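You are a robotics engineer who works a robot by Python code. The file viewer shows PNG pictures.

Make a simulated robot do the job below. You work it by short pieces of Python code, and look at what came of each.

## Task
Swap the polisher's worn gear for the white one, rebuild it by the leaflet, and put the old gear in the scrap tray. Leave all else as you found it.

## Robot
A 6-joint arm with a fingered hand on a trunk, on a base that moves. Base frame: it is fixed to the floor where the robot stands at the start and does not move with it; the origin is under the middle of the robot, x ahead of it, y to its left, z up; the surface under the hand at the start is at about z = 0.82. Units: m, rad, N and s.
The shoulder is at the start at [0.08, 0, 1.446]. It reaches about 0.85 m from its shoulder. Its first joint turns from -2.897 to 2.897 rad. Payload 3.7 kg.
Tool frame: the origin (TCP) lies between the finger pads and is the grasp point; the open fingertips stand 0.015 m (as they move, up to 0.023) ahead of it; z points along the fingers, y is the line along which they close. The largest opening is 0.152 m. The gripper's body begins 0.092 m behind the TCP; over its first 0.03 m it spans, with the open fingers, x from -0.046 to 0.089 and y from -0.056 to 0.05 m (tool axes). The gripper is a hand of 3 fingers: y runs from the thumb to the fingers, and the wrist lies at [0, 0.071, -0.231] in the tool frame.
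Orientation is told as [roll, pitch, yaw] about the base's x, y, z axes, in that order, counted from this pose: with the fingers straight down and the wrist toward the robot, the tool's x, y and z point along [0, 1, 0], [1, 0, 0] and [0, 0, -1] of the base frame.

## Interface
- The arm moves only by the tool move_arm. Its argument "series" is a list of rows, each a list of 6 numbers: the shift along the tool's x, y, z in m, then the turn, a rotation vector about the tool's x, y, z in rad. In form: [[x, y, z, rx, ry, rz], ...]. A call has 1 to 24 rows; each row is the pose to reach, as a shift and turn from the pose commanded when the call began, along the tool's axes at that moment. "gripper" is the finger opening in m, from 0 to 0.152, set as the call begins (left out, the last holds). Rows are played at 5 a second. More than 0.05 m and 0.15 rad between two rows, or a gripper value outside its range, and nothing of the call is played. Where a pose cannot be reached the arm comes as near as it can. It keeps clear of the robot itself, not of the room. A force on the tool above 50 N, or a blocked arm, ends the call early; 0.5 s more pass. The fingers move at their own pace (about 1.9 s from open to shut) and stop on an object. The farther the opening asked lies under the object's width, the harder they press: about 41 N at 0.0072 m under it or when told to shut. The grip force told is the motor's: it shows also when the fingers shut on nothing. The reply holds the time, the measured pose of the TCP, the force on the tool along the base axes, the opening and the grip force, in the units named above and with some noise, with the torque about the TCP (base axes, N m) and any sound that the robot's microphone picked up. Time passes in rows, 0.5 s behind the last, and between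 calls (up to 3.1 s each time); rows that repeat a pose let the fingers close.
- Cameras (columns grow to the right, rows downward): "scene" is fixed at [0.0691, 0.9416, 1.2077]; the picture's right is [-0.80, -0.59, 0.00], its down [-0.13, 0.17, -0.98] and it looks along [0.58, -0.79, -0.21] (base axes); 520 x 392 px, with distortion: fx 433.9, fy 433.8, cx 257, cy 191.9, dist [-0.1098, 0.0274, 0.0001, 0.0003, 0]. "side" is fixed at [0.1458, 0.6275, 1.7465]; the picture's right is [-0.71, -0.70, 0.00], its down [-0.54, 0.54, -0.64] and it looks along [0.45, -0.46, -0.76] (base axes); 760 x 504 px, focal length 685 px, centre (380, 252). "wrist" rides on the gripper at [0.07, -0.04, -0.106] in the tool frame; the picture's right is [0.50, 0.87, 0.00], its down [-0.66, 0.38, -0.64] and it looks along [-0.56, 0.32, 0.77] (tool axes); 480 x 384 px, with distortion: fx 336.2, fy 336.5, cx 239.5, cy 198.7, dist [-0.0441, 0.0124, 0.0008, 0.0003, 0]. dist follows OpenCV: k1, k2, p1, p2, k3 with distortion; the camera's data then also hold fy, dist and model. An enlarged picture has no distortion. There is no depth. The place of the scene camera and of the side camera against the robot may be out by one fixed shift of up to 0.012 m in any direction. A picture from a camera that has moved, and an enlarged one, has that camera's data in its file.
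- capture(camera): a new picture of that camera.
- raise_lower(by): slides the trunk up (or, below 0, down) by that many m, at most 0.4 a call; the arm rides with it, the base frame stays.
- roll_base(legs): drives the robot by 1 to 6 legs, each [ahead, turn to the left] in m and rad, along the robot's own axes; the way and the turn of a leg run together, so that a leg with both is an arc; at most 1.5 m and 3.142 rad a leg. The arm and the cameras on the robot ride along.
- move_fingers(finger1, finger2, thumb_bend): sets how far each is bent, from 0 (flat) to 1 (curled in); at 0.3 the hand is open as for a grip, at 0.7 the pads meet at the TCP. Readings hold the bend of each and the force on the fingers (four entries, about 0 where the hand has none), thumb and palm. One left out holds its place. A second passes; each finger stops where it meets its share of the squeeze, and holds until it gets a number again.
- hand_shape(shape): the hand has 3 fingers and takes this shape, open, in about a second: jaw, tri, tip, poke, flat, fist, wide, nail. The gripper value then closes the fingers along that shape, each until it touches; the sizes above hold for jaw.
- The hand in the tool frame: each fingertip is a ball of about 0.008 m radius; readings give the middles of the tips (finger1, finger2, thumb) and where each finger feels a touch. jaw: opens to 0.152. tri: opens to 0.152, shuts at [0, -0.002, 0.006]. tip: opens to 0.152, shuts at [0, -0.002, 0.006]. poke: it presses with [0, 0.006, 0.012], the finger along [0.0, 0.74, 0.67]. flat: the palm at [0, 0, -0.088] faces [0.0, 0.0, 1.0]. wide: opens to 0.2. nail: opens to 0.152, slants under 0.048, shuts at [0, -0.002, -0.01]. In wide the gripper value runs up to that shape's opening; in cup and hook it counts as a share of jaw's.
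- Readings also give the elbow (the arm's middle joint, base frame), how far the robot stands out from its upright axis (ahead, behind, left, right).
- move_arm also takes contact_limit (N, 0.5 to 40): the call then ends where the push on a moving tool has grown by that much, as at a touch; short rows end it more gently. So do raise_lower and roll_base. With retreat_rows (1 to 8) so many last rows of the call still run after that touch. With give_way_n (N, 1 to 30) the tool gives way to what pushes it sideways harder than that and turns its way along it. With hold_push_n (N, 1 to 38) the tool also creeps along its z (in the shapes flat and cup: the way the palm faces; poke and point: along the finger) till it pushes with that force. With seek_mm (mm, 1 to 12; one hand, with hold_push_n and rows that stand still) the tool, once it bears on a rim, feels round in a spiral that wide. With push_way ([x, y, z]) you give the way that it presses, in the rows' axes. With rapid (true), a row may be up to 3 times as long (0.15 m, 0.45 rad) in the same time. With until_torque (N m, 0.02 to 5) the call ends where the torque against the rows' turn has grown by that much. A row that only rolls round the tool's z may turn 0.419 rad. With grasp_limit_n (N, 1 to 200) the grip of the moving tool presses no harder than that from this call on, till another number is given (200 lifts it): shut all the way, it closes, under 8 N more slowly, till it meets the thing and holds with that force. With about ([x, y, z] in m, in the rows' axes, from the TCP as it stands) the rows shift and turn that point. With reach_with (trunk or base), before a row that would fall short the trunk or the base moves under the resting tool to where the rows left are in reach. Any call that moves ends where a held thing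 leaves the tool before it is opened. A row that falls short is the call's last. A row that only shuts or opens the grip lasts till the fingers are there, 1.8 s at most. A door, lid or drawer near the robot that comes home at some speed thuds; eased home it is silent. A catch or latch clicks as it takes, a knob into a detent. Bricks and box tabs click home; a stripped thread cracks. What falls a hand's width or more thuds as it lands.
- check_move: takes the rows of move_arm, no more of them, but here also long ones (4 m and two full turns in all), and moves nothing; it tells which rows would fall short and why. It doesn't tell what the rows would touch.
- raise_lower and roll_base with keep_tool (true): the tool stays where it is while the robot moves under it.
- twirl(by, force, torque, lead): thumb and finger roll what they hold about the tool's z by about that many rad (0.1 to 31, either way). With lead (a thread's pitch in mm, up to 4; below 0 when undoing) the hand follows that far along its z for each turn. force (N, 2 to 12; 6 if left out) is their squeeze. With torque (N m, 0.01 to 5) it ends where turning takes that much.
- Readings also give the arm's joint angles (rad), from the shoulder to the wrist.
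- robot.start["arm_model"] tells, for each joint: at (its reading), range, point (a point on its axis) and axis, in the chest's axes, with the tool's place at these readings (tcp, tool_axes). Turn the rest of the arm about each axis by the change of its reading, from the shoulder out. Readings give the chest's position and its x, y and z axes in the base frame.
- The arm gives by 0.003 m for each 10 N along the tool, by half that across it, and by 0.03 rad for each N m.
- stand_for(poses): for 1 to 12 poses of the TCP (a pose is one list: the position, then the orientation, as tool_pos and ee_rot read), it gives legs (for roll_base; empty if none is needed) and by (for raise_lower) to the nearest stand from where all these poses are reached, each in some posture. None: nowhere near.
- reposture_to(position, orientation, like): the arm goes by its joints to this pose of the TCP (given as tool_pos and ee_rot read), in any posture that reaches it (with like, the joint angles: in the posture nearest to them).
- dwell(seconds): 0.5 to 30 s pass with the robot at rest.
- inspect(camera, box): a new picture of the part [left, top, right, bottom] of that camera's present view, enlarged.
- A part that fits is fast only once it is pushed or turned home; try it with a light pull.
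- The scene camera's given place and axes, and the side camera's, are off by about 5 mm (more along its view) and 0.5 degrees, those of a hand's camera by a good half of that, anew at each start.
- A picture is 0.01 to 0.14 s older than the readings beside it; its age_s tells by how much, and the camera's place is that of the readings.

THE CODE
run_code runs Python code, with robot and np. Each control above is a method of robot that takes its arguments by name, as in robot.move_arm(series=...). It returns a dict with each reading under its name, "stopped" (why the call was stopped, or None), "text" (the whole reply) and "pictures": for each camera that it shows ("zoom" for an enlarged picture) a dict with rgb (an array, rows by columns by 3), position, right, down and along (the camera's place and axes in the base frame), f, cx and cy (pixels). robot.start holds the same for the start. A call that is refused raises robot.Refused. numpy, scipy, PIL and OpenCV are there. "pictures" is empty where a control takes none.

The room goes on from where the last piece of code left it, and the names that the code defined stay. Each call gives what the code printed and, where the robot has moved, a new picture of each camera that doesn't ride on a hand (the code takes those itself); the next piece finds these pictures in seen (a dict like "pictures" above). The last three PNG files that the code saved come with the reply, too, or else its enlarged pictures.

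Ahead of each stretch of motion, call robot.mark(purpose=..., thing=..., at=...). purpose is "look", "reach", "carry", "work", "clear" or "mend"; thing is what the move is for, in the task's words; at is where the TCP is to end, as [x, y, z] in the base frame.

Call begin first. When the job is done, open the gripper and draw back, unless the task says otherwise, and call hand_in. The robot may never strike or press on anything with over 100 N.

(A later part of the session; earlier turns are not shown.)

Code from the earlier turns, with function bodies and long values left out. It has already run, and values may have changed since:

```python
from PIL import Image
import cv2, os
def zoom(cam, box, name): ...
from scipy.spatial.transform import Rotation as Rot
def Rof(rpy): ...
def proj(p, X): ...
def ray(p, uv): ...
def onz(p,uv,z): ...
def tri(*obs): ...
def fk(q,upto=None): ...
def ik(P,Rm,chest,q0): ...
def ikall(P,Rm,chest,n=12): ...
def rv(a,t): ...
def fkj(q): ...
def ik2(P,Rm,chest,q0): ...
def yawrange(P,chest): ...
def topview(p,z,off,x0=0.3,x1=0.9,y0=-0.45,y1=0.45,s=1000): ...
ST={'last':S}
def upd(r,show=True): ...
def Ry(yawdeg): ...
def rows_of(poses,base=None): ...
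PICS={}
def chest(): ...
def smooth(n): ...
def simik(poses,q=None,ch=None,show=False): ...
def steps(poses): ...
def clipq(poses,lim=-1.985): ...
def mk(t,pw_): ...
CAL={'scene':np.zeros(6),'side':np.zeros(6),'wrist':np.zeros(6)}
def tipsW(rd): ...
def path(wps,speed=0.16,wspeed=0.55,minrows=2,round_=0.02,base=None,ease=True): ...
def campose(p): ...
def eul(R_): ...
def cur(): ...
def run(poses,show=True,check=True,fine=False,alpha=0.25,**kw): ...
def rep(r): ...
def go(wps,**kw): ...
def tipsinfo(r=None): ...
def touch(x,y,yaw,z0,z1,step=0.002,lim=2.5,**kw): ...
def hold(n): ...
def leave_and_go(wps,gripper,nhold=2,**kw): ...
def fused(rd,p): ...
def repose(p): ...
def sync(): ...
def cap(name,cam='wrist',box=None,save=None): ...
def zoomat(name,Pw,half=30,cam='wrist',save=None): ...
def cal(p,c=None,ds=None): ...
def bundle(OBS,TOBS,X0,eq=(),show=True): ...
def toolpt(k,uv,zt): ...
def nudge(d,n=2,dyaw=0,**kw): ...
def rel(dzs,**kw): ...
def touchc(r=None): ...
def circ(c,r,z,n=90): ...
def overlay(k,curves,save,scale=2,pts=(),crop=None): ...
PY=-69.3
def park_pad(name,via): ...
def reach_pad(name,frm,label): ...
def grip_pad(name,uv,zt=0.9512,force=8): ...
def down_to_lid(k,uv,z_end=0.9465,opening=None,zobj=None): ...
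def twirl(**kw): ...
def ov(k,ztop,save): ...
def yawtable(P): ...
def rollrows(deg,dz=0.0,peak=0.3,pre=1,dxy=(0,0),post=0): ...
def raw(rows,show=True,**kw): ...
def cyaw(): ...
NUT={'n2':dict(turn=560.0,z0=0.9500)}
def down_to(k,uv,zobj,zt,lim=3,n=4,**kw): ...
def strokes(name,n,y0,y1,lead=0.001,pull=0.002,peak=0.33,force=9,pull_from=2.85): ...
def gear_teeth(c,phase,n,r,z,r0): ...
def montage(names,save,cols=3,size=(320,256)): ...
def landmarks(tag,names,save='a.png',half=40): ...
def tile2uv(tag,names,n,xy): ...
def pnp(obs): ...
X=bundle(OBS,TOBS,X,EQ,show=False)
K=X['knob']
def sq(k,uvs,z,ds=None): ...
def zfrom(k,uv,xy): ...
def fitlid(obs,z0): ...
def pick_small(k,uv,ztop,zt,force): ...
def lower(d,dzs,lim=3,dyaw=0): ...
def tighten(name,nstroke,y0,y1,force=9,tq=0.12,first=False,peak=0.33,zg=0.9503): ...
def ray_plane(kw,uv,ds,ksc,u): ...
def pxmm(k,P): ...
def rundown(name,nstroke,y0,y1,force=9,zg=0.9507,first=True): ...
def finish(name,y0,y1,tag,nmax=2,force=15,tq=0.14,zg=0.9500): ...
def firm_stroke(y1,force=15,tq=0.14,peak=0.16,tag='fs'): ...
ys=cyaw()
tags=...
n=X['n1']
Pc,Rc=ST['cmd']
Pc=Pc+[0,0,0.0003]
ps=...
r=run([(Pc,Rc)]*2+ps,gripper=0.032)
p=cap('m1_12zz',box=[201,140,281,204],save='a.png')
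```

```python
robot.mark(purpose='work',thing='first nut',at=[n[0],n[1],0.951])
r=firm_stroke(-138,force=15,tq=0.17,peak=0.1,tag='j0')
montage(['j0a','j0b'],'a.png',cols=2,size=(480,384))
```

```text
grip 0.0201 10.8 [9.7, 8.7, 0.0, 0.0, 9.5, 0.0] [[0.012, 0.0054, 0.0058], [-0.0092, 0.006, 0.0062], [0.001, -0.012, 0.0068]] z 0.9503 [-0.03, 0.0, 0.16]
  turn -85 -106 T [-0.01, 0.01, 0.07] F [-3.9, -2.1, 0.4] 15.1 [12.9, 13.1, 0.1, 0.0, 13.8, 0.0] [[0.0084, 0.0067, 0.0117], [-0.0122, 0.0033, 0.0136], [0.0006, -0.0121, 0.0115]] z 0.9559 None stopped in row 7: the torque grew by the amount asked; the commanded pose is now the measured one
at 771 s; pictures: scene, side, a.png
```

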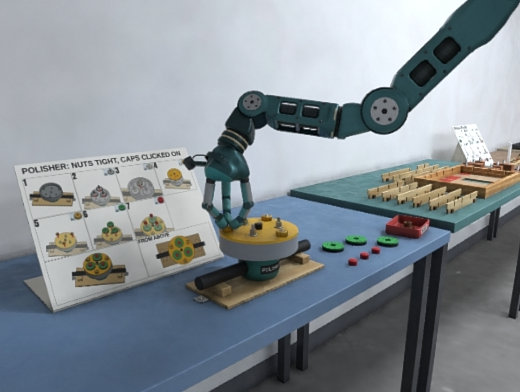

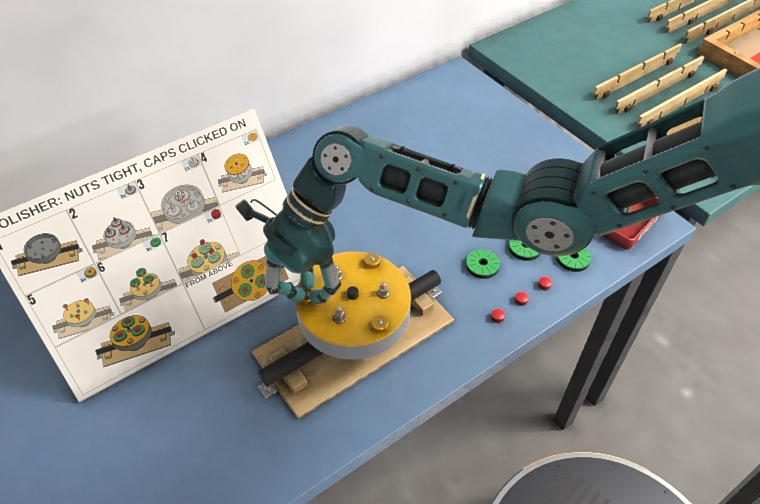

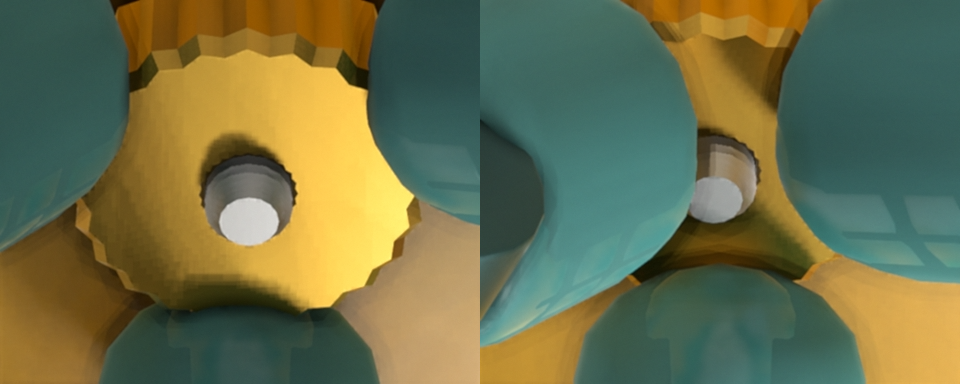

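```python
def rect(k,c,z,half=0.032,s=5000,ds=None,gain=1.0,gamma=1.0):
    n_=int(2*half*s); xs=c[0]+half-(np.arange(n_)+0.5)/s; ys=c[1]+half-(np.arange(n_)+0.5)/s
    Xg,Yg=np.meshgrid(xs,ys,indexing='ij'); Pw=np.stack([Xg,Yg,np.full_like(Xg,z)],-1).reshape(-1,3)
    uv=proj(cal(PICS[k],ds=ds),Pw).reshape(n_,n_,2).astype(np.float32)
    im=cv2.remap(np.ascontiguousarray(PICS[k]['rgb']),uv[...,0],uv[...,1],cv2.INTER_CUBIC)
    return np.clip(255*(im/255.*gain)**gamma,0,255).astype(np.uint8)
def padfit(k,c,z,ds=None):
    """centre and line angle (mod 30) of a pad's green face"""
    c=np.array(c[:2],float); p=cal(PICS[k],ds=ds); g=PICS[k]['rgb'][...,1].astype(np.float32)
    from scipy.ndimage import map_coordinates, gaussian_filter
    from scipy.optimize import minimize
    gs=gaussian_filter(g,1.0); H,W=g.shape
    rgb=PICS[k]['rgb'].astype(float); green=((rgb[...,1]>1.25*rgb[...,0])&(rgb[...,1]>1.2*rgb[...,2])).astype(float); green=gaussian_filter(green,6)
    rr=np.linspace(0.013,0.025,13)
    def samp(x,da):
        a=np.radians(x[2]+da+30*np.arange(12))[:,None]
        Pw=np.stack([x[0]*1e-3+rr*np.cos(a),x[1]*1e-3+rr*np.sin(a),np.full((12,13),z)],-1).reshape(-1,3); uv=proj(p,Pw)
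        ok=(uv[:,0]>1)&(uv[:,0]<W-2)&(uv[:,1]>1)&(uv[:,1]<H-2)
        return map_coordinates(gs,[uv[:,1],uv[:,0]],order=1),ok*(map_coordinates(green,[uv[:,1],uv[:,0]],order=1)>0.5)
    def cost(x):
        v,ok=samp(x,0); a,o1=samp(x,5); b,o2=samp(x,-5)
        return np.sum(ok*o1*o2*np.clip(v/(0.5*(a+b)+1)-1,-0.6,0.1))/156
    best=min(((cost([c[0]*1e3+dx,c[1]*1e3+dy,a]),[c[0]*1e3+dx,c[1]*1e3+dy,a]) for dx in np.arange(-3,3.1,0.6) for dy in np.arange(-3,3.1,0.6) for a in range(0,30,2)),key=lambda t:t[0])
    s=minimize(cost,best[1],method='Nelder-Mead',options=dict(initial_simplex=np.array(best[1])+np.vstack([np.zeros(3),np.diag([0.3,0.3,1.0])]),xatol=0.01,fatol=1e-5))
    return np.r_[s.x[:2]*1e-3,z],round(s.x[2]%30,2),round(s.fun,3)
PADS={'padC':(0.5522,-0.0433),'padB':(0.524,-0.1275),'padA':(0.4505,-0.1675)}
ims=[]
zoomat('pC_sd',(0.5522,-0.0433,0.833),25,'side'); zoomat('pB_sd',(0.524,-0.1275,0.833),25,'side')
for nm,k in (('padC','pC_sd'),('padB','all_sd'),('padA','all_sd')):
    f_=padfit(k,PADS[nm],0.8335); print(nm,f_); PADS[nm]=f_
    ims.append(rect(k,f_[0],0.8305,half=0.016,s=10000,gamma=0.45))
ims2=[rect('chk5_sd' if n_=='A' else 'chk6_sd',X['pin'+n_],0.9485,half=0.016,s=10000) for n_ in 'ABC']
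Image.fromarray(np.vstack([np.hstack(ims),np.hstack(ims2)])).save('a.png')
```

```text
padC (array([ 0.5522, -0.0426,  0.8335]), np.float64(5.6), np.float64(-0.585))
padB (array([ 0.5249, -0.128 ,  0.8335]), np.float64(28.82), np.float64(-0.152))
padA (array([ 0.4496, -0.168 ,  0.8335]), np.float64(8.69), np.float64(-0.154))
at 771 s; pictures: a.png
```

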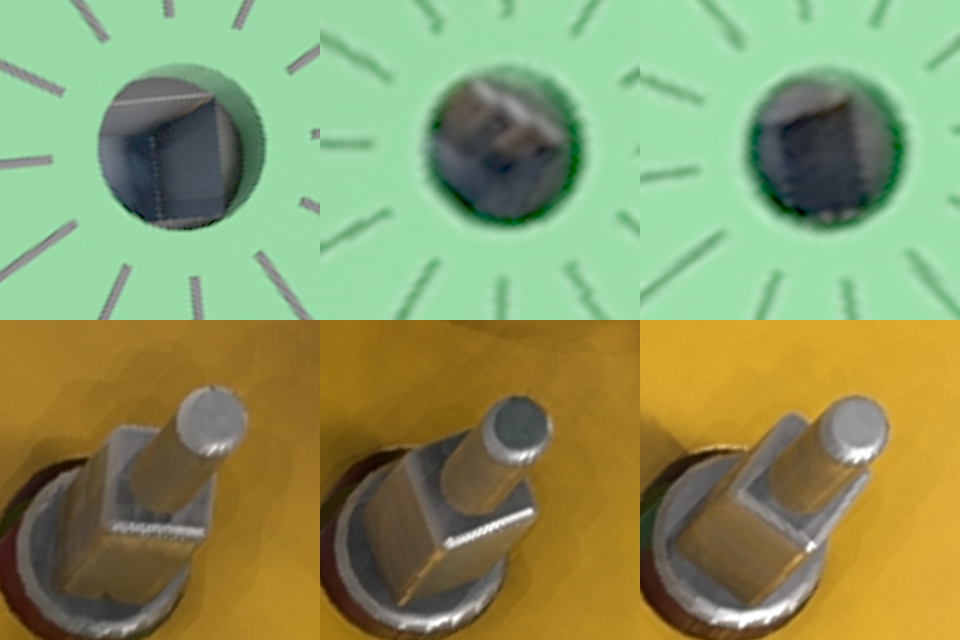

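```python
SH={'A':-4.0,'B':21.0,'C':52.1}; PH={'padC':5.6,'padB':-31.2,'padA':8.7}
def pickyaw(pad): return PY-((SH[pad[-1]]-PH[pad])%90)
print([pickyaw(k) for k in PH])
c=PADS['padC'][0]; yw=pickyaw('padC')
robot.mark(purpose='reach',thing='first green pad',at=[c[0],c[1],0.836])
Pc,Rc=ST['cmd']
ps=path([((Pc[0],Pc[1],0.99),-107),((0.61,0.17,0.992),-110)],base=(Pc,Rc),round_=[0.015],speed=0.15)
r=run([(Pc,Rc)]*2+ps,gripper=0.033)
r=go([((c[0]+0.005,c[1]+0.02,0.985),yw),((c[0],c[1],0.91),yw),((c[0],c[1],0.858),yw)],round_=[0.05,0.03],speed=0.17,gripper=0.066)
p=cap('q1_1z',box=[160,70,320,198],save='b.png'); print(padfit('q1_1z',c,0.8335),cur()[0])
zoomat('sh_sd',np.r_[K[:2],0.945],45,'side',save='a.png')
```

```text
[-115.8, -121.5, -146.6]
t 774.2 pos [0.6111 0.1702 0.9917] rot [   0.1    0.1 -109.6] F [0.2, -0.2, -0.5] T [0.01, 0.01, 0.01] w 0.0337 gf 0.0 ff [0.0, 0.1, 0.1] h 1.4456
t 777.1 pos [ 0.5534 -0.0419  0.8573] rot [  -0.2    0.2 -115.5] F [1.0, 0.4, -1.1] T [-0.04, 0.02, 0.01] w 0.0657 gf 0.1 ff [0.1, 0.1, 0.0] h 1.4456
(array([ 0.5524, -0.0422,  0.8335]), np.float64(5.7), np.float64(-0.473)) [ 0.5534 -0.0419  0.8573]
at 777 s; pictures: scene, side, b.png, a.png
```

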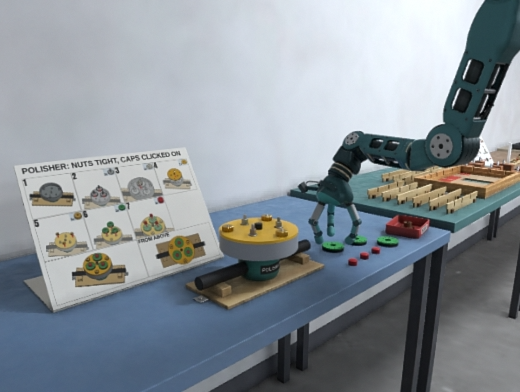

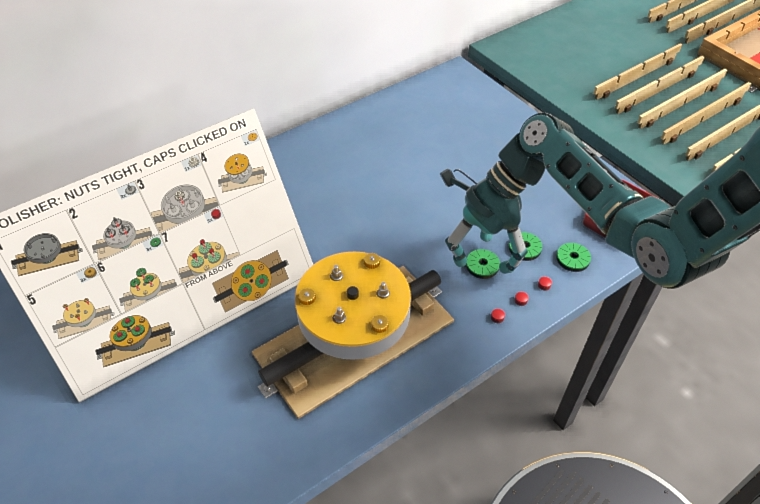

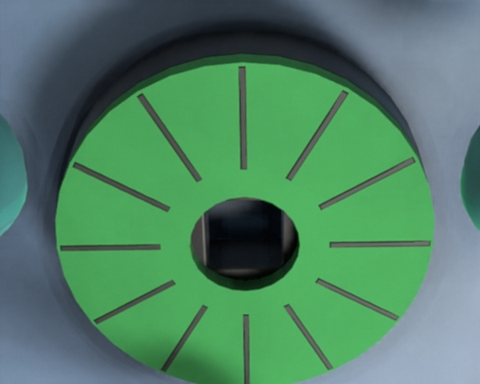

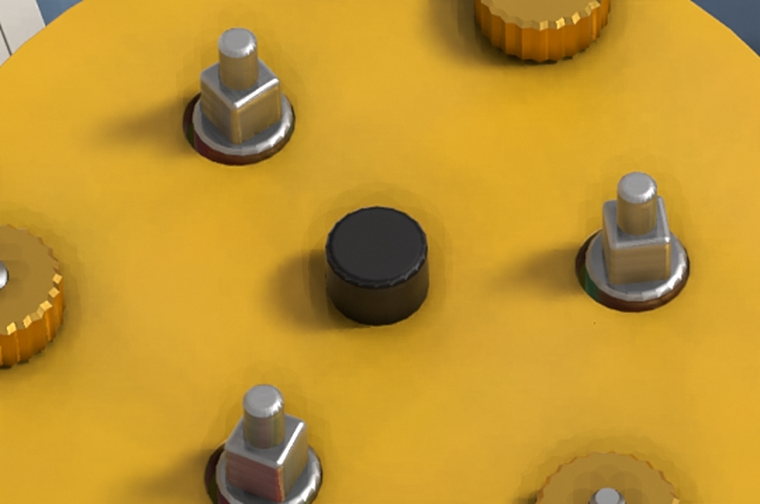

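```python
import inspect as _i
print(ST['cmd'], cur(), cyaw())
print(PADS,PH,SH,PY)
```

```text
(array([ 0.5525, -0.0424,  0.8578]), array([[ 0.9008, -0.4341, -0.0003],
       [-0.4341, -0.9008,  0.0011],
       [-0.0008, -0.0009, -1.    ]])) (array([ 0.5534, -0.0419,  0.8573]), array([[ 0.9024, -0.4309, -0.0012],
       [-0.4308, -0.9024,  0.0046],
       [-0.0031, -0.0036, -1.    ]])) -115.73041349104767
{'padC': (array([ 0.5522, -0.0426,  0.8335]), np.float64(5.6), np.float64(-0.585)), 'padB': (array([ 0.5249, -0.128 ,  0.8335]), np.float64(28.82), np.float64(-0.152)), 'padA': (array([ 0.4496, -0.168 ,  0.8335]), np.float64(8.69), np.float64(-0.154))} {'padC': 5.6, 'padB': -31.2, 'padA': 8.7} {'A': -4.0, 'B': 21.0, 'C': 52.1} -69.3
at 777 s; pictures: none, as the robot has not moved
```

```python
p=cap('w_now','wrist',None,'a.png')
p=cap('s_now','side',None,'b.png')
p=cap('sc_now','scene',None,'c.png')
```

```text
at 777 s; pictures: a.png, b.png, c.png
```

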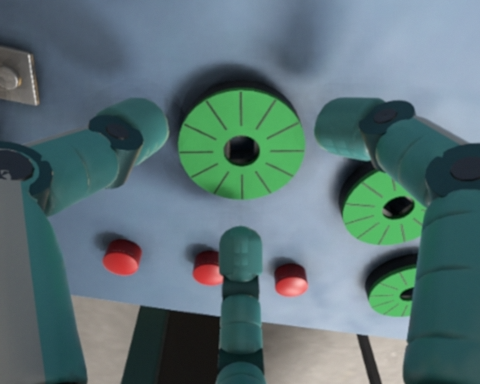

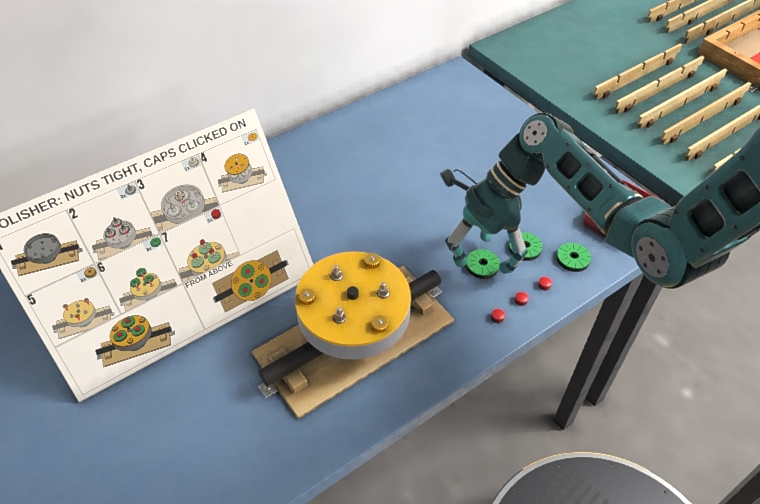

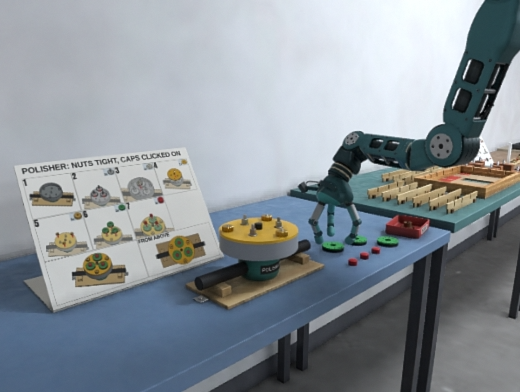

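```python
p=cap('q1_2z','wrist',[190,110,290,190],'a.png')
c=np.array([0.5524,-0.0422])
def sqr(c,a,h,z):
    an=np.radians(a+45+90*np.arange(5)); return np.c_[c[0]+h*2**.5*np.cos(an),c[1]+h*2**.5*np.sin(an),np.full(5,z)]
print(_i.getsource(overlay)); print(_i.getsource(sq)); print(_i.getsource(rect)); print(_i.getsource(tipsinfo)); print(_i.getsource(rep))
overlay('q1_2z',[sqr(c,5.6,0.005,0.8335),circ(c,0.027,0.8335)],'b.png')
p=zoomat('sh_sd2',X['K'],45,'side','c.png')
```

```text
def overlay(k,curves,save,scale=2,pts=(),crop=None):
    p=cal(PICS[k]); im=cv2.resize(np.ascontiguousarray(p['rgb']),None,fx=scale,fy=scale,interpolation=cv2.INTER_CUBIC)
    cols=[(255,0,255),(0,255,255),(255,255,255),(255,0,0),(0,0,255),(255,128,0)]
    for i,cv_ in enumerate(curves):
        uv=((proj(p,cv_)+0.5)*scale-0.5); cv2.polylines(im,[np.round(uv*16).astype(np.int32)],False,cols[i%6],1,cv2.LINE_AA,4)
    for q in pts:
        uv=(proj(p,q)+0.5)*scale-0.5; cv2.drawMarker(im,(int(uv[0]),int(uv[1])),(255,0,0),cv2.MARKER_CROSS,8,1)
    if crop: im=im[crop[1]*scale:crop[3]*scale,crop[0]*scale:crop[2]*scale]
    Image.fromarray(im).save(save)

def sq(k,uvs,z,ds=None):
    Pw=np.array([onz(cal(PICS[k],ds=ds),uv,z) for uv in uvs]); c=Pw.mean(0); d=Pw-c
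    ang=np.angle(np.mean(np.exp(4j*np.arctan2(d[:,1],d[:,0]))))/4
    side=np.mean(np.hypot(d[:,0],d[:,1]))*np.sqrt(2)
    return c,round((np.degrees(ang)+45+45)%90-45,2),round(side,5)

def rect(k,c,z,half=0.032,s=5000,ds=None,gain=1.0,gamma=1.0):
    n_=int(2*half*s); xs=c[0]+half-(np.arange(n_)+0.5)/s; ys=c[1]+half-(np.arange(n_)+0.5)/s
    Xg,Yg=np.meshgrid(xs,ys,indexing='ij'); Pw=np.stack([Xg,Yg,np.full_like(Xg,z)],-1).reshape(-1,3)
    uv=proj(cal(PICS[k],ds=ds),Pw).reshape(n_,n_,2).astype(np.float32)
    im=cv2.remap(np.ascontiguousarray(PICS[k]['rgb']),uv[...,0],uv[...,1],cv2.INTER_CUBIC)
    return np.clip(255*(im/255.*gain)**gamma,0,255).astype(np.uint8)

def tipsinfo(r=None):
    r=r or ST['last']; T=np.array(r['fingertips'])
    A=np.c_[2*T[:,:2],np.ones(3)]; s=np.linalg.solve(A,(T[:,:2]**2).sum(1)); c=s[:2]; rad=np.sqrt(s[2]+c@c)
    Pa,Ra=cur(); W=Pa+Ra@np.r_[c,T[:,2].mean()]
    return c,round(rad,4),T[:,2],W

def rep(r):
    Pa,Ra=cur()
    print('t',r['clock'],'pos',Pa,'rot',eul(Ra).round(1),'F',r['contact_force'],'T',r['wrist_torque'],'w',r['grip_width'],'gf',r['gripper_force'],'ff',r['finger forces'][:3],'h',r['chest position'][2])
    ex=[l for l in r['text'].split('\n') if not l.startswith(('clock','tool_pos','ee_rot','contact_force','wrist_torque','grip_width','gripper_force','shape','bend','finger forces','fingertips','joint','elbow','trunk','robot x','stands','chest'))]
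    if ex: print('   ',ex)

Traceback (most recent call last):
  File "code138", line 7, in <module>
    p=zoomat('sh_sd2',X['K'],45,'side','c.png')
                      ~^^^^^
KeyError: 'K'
at 777 s; pictures: a.png, b.png
```

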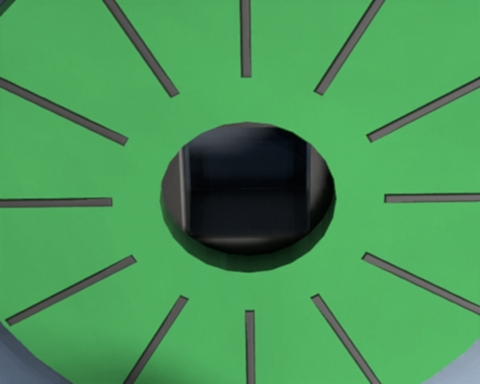

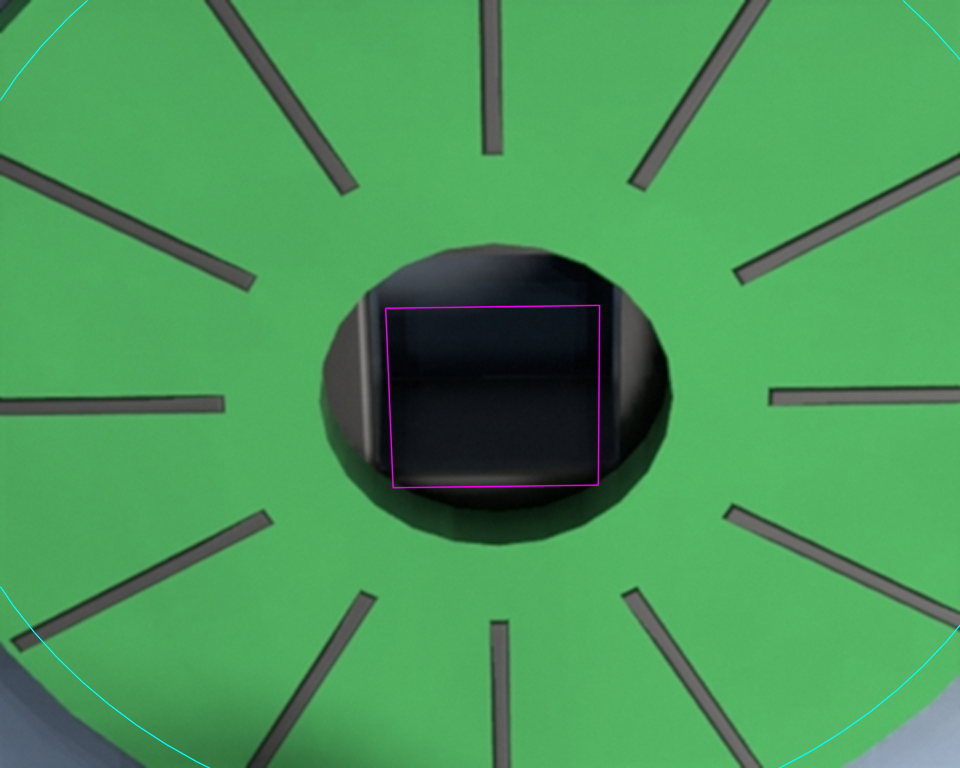

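```python
print(X.keys())
ims=[]
for n in 'ABC':
    P=X['pin'+n].copy(); P[2]=0.948
    zoomat('shz'+n,P,22,'side')
    overlay('shz'+n,[sqr(P,SH[n],0.005,0.9485),circ(P,0.003,0.9586)],'t.png',scale=1)
    ims.append(np.array(Image.open('t.png')))
    ims.append(PICS['shz'+n]['rgb'])
h,w=ims[0].shape[:2]; print(h,w)
big=np.vstack([np.hstack([ims[2*i],ims[2*i+1]]) for i in range(3)])
Image.fromarray(big).save('a.png')
```

```text
dict_keys(['capA', 'capB', 'capC', 'gtop', 'knob', 'n1', 'n2', 'n3', 'padA', 'padB', 'padC', 'pinA', 'pinB', 'pinC'])
504 760
at 777 s; pictures: t.png, a.png
```

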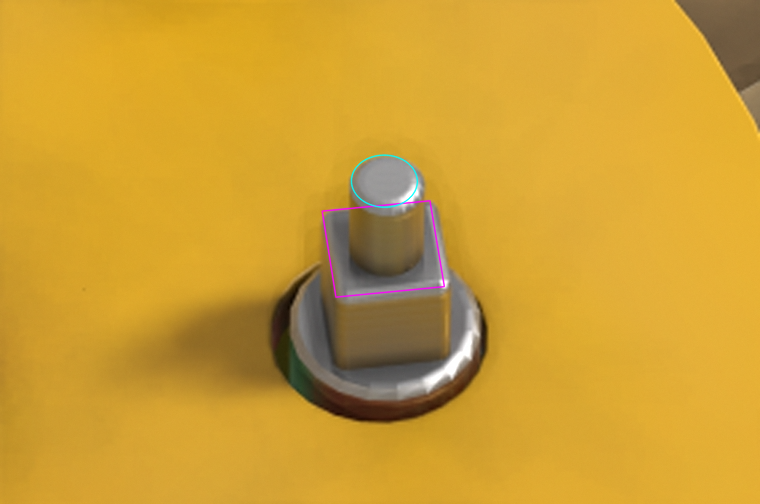

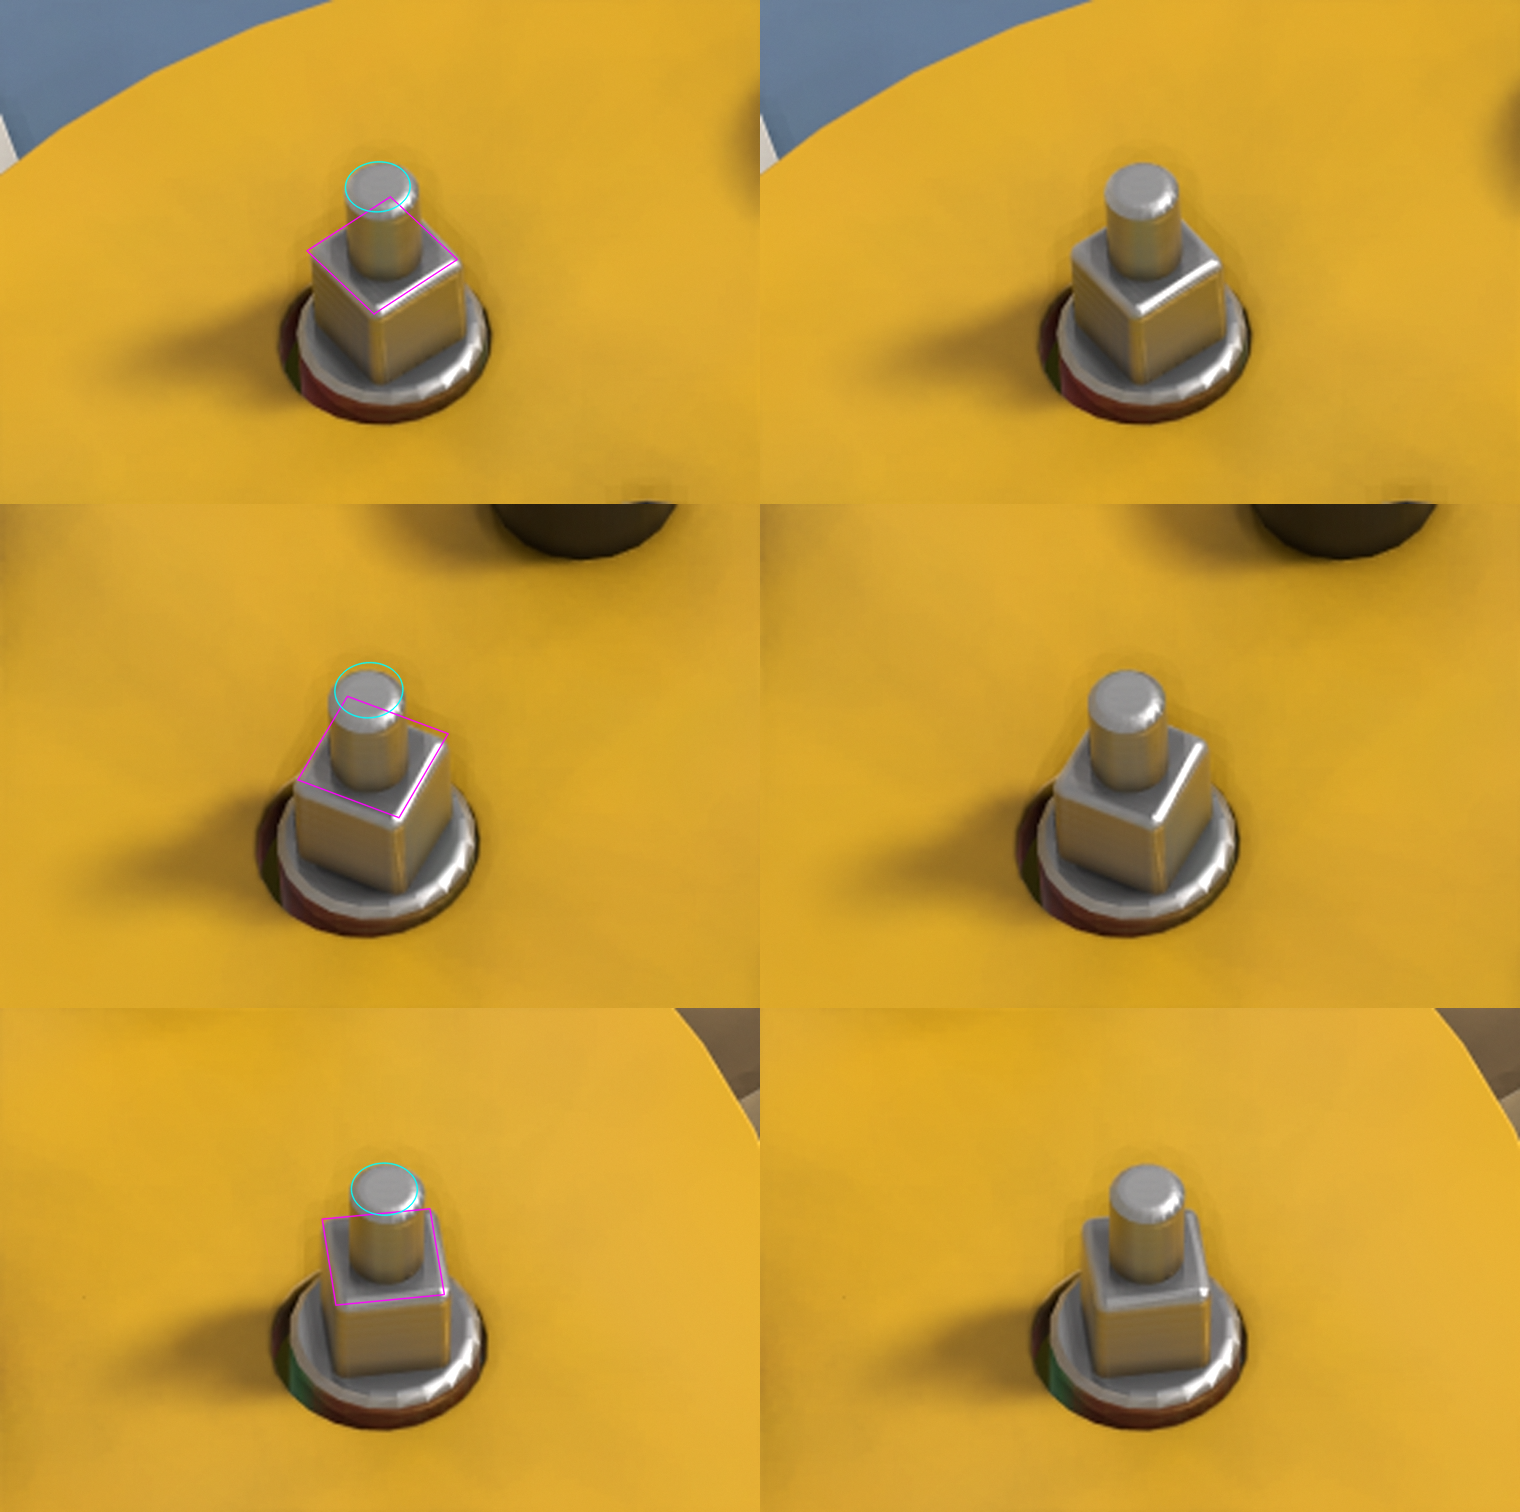

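```python
robot.mark(purpose='reach',thing='first green pad',at=[0.5524,-0.0422,0.8362])
Pa,Ra=cur()
d=np.array([0.5524,-0.0422])-Pa[:2]
dz=Pa[2]-0.8364
r=lower(d,[dz*s for s in (0.25,0.55,0.8,0.95,1.0)],lim=3,dyaw=-115.8-cyaw())
print(r['stopped'])
if not r['stopped']:
    r=run(hold(3),gripper=0.04,grasp_limit_n=8,check=False)
    print(tipsinfo())
p=cap('q1_3z','wrist',[140,90,340,250],'a.png')
print(padfit('q1_3z',[0.5524,-0.0422],0.8335))
```

```text
t 778.4 pos [ 0.5521 -0.0423  0.8362] rot [  -0.3    0.2 -115.6] F [-0.7, 0.3, 0.3] T [0.0, -0.02, 0.03] w 0.0657 gf 0.3 ff [0.1, 0.0, 0.0] h 1.4456
None
t 779.5 pos [ 0.5522 -0.0424  0.8365] rot [  -0.2    0.2 -115.5] F [0.5, 0.6, -0.5] T [0.03, 0.01, 0.0] w 0.0557 gf 8.2 ff [5.5, 5.7, 0.0] h 1.4456
    ['mean force: [-0.03, 0.05, 0.45]', 'touch: [[0.0257, 0.0152, 0.0069], [-0.0248, 0.0171, 0.0062], [-0.0004, -0.0283, 0.0069]]']
(array([0.0008, 0.0009]), np.float64(0.0345), array([0.0058, 0.0052, 0.0053]), array([ 0.5525, -0.0435,  0.8311]))
(array([ 0.5516, -0.043 ,  0.8335]), np.float64(7.12), np.float64(-0.442))
at 780 s; pictures: scene, side, a.png
```

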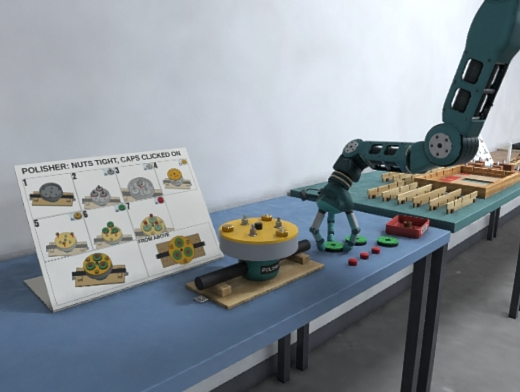

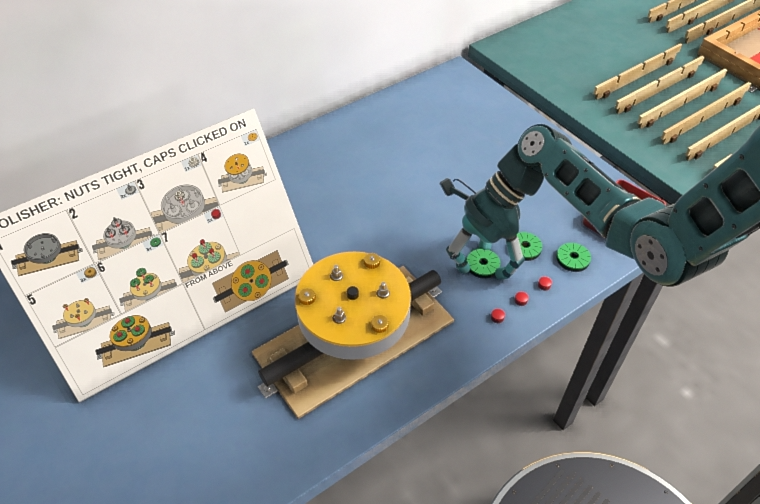

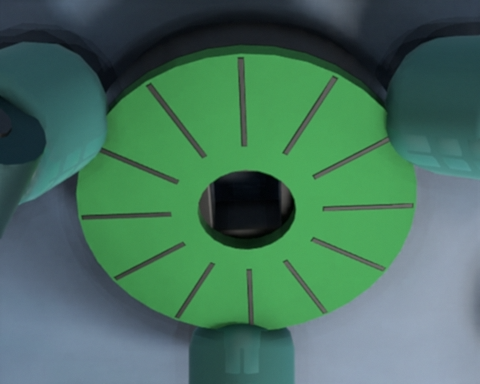

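```python
def held_info(k,c,z,ang):
    Pa,Ra=cur(); return dict(off=Ra.T@(np.r_[c[:2],z]-Pa),ang=ang-cyaw())
c,a,_=padfit('q1_3z',[0.5524,-0.0422],0.8335)
HP=held_info('q1_3z',c,0.8335,a); print(HP)
def padyaw(n): 
    y=SH[n]-HP['ang']; return (y-PY+45)%90-45+PY
def over(n,z,yaw):
    o=Ry(yaw)@HP['off']; return np.r_[X['pin'+n][:2]-o[:2],z]
yw=padyaw('C'); print(yw,over('C',0.979,yw))
robot.mark(purpose='carry',thing='first green pad onto its shaft',at=list(over('C',0.953,yw)))
Pa,_=cur()
r=go([(Pa+[0,0,0.07],-115.5),((0.556,0.03,0.985),-104),(over('C',0.992,yw),yw),(over('C',0.979,yw),yw)],round_=[0.04,0.05,0.012],speed=0.14)
p=cap('q1_4','wrist',None,'a.png')
p=cap('q1_4z','wrist',[140,90,340,250],'b.png')
```

```text
{'off': array([-0.0002,  0.0009,  0.003 ]), 'ang': np.float64(122.80940785546596)}
-70.70940785546597 [0.5734 0.1856 0.979 ]
t 783.0 pos [0.5742 0.185  0.977 ] rot [ -0.3  -0.3 -70.6] F [-0.7, -0.6, 0.1] T [0.01, 0.01, 0.02] w 0.0557 gf 7.5 ff [5.2, 5.6, 0.0] h 1.4456
    ['touch: [[0.0262, 0.015, 0.0082], [-0.0242, 0.016, 0.006], [0.0006, -0.0281, 0.0073]]']
at 783 s; pictures: scene, side, a.png, b.png
```

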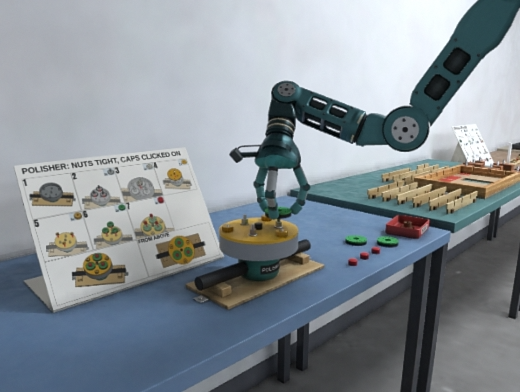

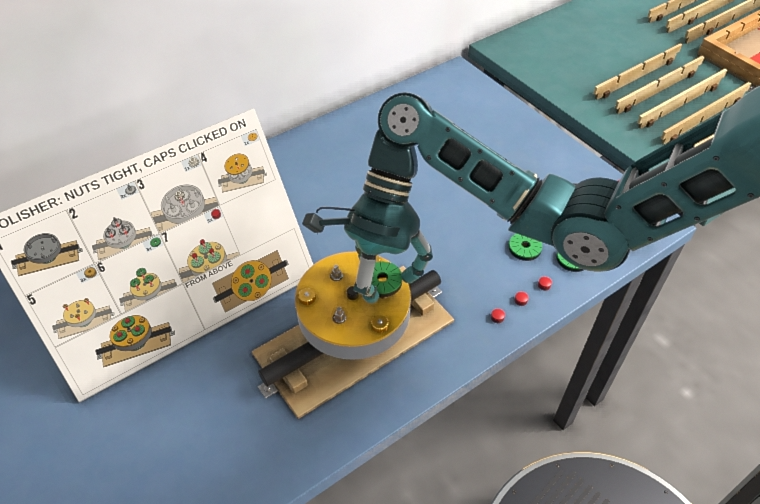

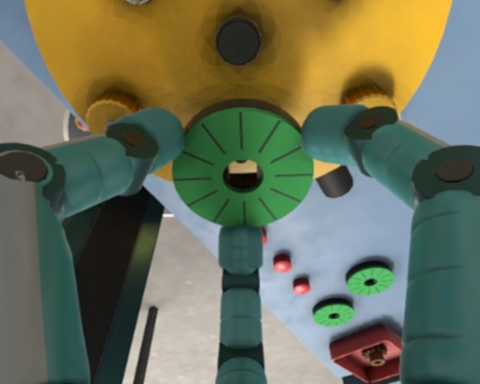

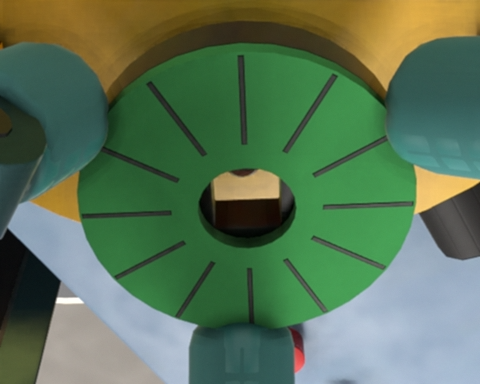

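```python
Pa,Ra=cur(); Pc=Pa+Ra@HP['off']; print('pad top centre by readings',Pc)
print('wrist',padfit('q1_4z',Pc,Pc[2]))
zoomat('q1_4s',Pc-[0,0,0.008],40,'side','a.png'); print('side',padfit('q1_4s',Pc,Pc[2]))
zoomat('q1_4c',Pc-[0,0,0.012],30,'scene','b.png')
overlay('q1_4c',[circ(Pc,0.027,Pc[2]),circ(Pc,0.027,Pc[2]-0.0125),circ(X['pinC'],0.003,0.9586)],'b.png',scale=2)
print(X['knob'])
landmarks('q1_4',['knob','pinA','pinB'],'c.png')
```

```text
pad top centre by readings [0.5743 0.1841 0.974 ]
wrist (array([0.5746, 0.1843, 0.974 ]), np.float64(22.03), np.float64(-0.46))
side (array([0.5749, 0.1852, 0.974 ]), np.float64(22.16), np.float64(-0.427))
[0.6018 0.2191 0.9472]
knob pred in tile [160.5 161.4]
Traceback (most recent call last):
  File "code142", line 7, in <module>
    landmarks('q1_4',['knob','pinA','pinB'],'c.png')
    ~~~~~~~~~^^^^^^^^^^^^^^^^^^^^^^^^^^^^^^^^^^^^^^^
  File "code85", line 11, in landmarks
    im=cv2.resize(np.ascontiguousarray(big),None,fx=2,fy=2,interpolation=cv2.INTER_CUBIC)
cv2.error: OpenCV(4.12.0) /io/opencv/modules/imgproc/src/resize.cpp:4208: error: (-215:Assertion failed) !ssize.empty() in function 'resize'
at 783 s; pictures: a.png, b.png
```

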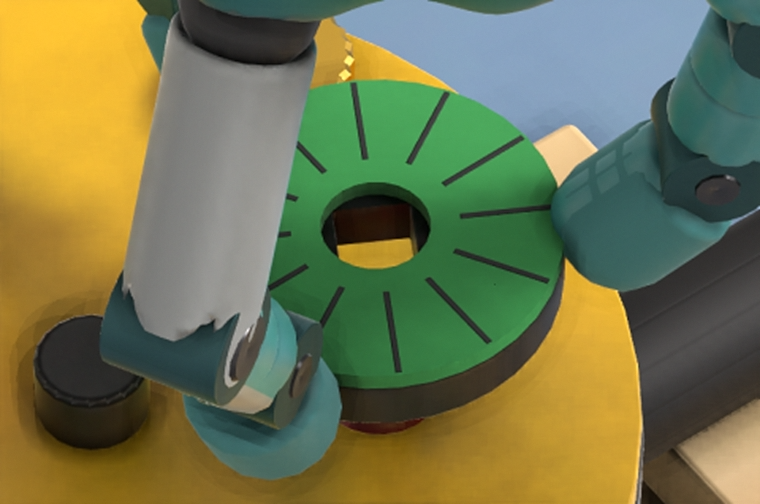

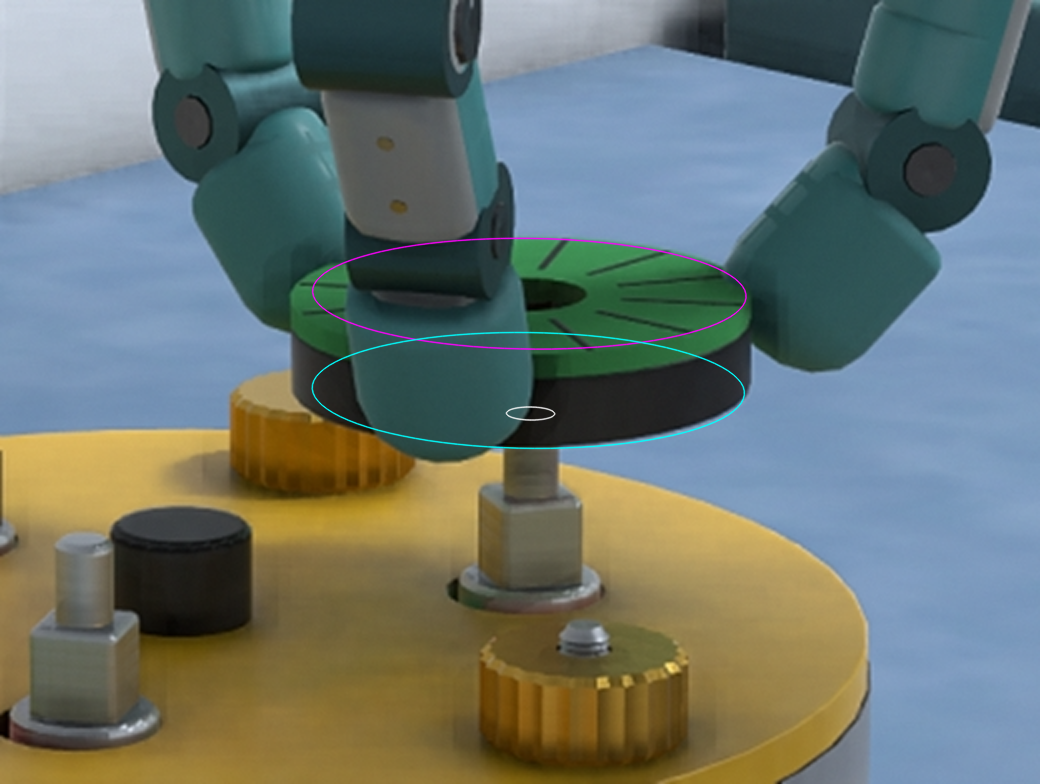

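```python
zoomat('q1_4k',X['knob'],40)
overlay('q1_4k',[circ(X['knob'],0.0085,X['knob'][2])],'a.png',scale=2,pts=[X['knob']])
p=cap('q1_4h','wrist',[205,140,280,200])
overlay('q1_4h',[circ(X['pinC'],0.003,0.9586),sqr(X['pinC'],52.1,0.005,0.9485)],'b.png',scale=2)
print(CAL)
```

```text
{'scene': array([-0.0028, -0.0065,  0.0034, -0.0008, -0.0001,  0.0005]), 'side': array([-0.002 , -0.0021,  0.0009,  0.0062,  0.0057, -0.0055]), 'wrist': array([-0.0011,  0.001 , -0.0013,  0.0017,  0.0012, -0.0009])}
at 783 s; pictures: a.png, b.png
```

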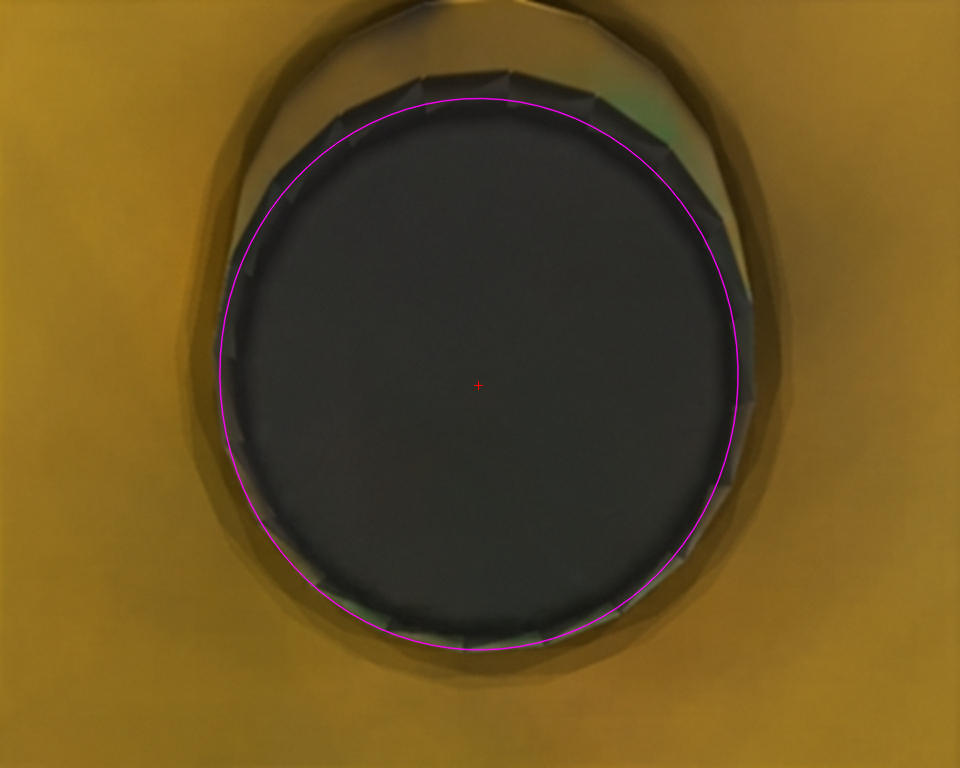

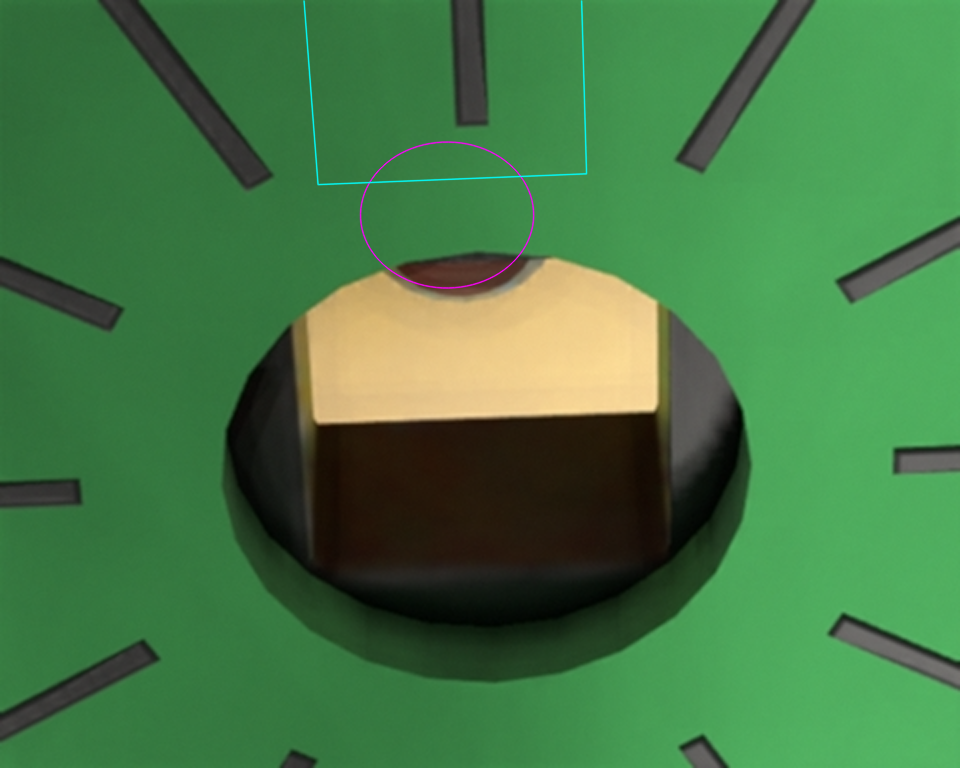

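```python
def lower2(d,dz,lim=3,dyaw=0,n=4,**kw):
    Pa,Ra=cur(); d=np.array(d,float)
    Rn=Ry(cyaw()+dyaw) if kw.pop('level',False) else Rot.from_rotvec([0,0,np.radians(dyaw)]).as_matrix()@Ra
    ss=smooth(n)
    return run([(np.r_[Pa[:2]+d*min(1,(i+1)/max(1,n//2)),Pa[2]-dz*s],Rn) for i,s in enumerate(ss)],fine=True,contact_limit=lim,**kw)
def padmeas(tag,n):
    Pa,Ra=cur(); Pc=Pa+Ra@HP['off']; pin=X['pin'+n]
    cap(tag+'z','wrist',[140,90,340,250]); w=padfit(tag+'z',Pc,Pc[2])
    zoomat(tag+'s',Pc-[0,0,0.008],40,'side'); s=padfit(tag+'s',Pc,Pc[2])
    print('readings',((Pc-pin)[:2]*1000).round(2),'wrist',((w[0]-pin)[:2]*1000).round(2),w[1:],'side',((s[0]-pin)[:2]*1000).round(2),s[1:],'want ang',SH[n]%30)
    zoomat(tag+'c',np.r_[pin[:2],Pc[2]-0.010],24,'scene')
    overlay(tag+'c',[circ(pin,0.0285,Pc[2]-0.004),circ(pin,0.0285,Pc[2]-0.0125),circ(pin,0.003,0.9586)],'b.png',scale=2)
    cap(tag+'h','wrist',[205,140,280,200])
    overlay(tag+'h',[circ(pin,0.003,0.9586),sqr(pin,SH[n],0.005,0.9485)],'a.png',scale=2)
r=lower2([-0.0013,-0.0004],cur()[0][2]-0.9662)
print(r['stopped'])
padmeas('q1_5','C')
```

```text
t 784.2 pos [0.5733 0.1859 0.9668] rot [ -0.4  -0.3 -70.7] F [0.1, 0.1, 0.3] T [0.02, -0.02, -0.03] w 0.0557 gf 8.1 ff [5.1, 5.7, 0.0] h 1.4456
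    ['touch: [[0.0264, 0.0152, 0.0078], [-0.0243, 0.0159, 0.0066], [0.0001, -0.0285, 0.0064]]']
None
readings [-0.06  0.24] wrist [0.25 0.44] (np.float64(21.97), np.float64(-0.458)) side [0.1  0.27] (np.float64(21.93), np.float64(-0.425)) want ang 22.1
at 784 s; pictures: scene, side, b.png, a.png
```

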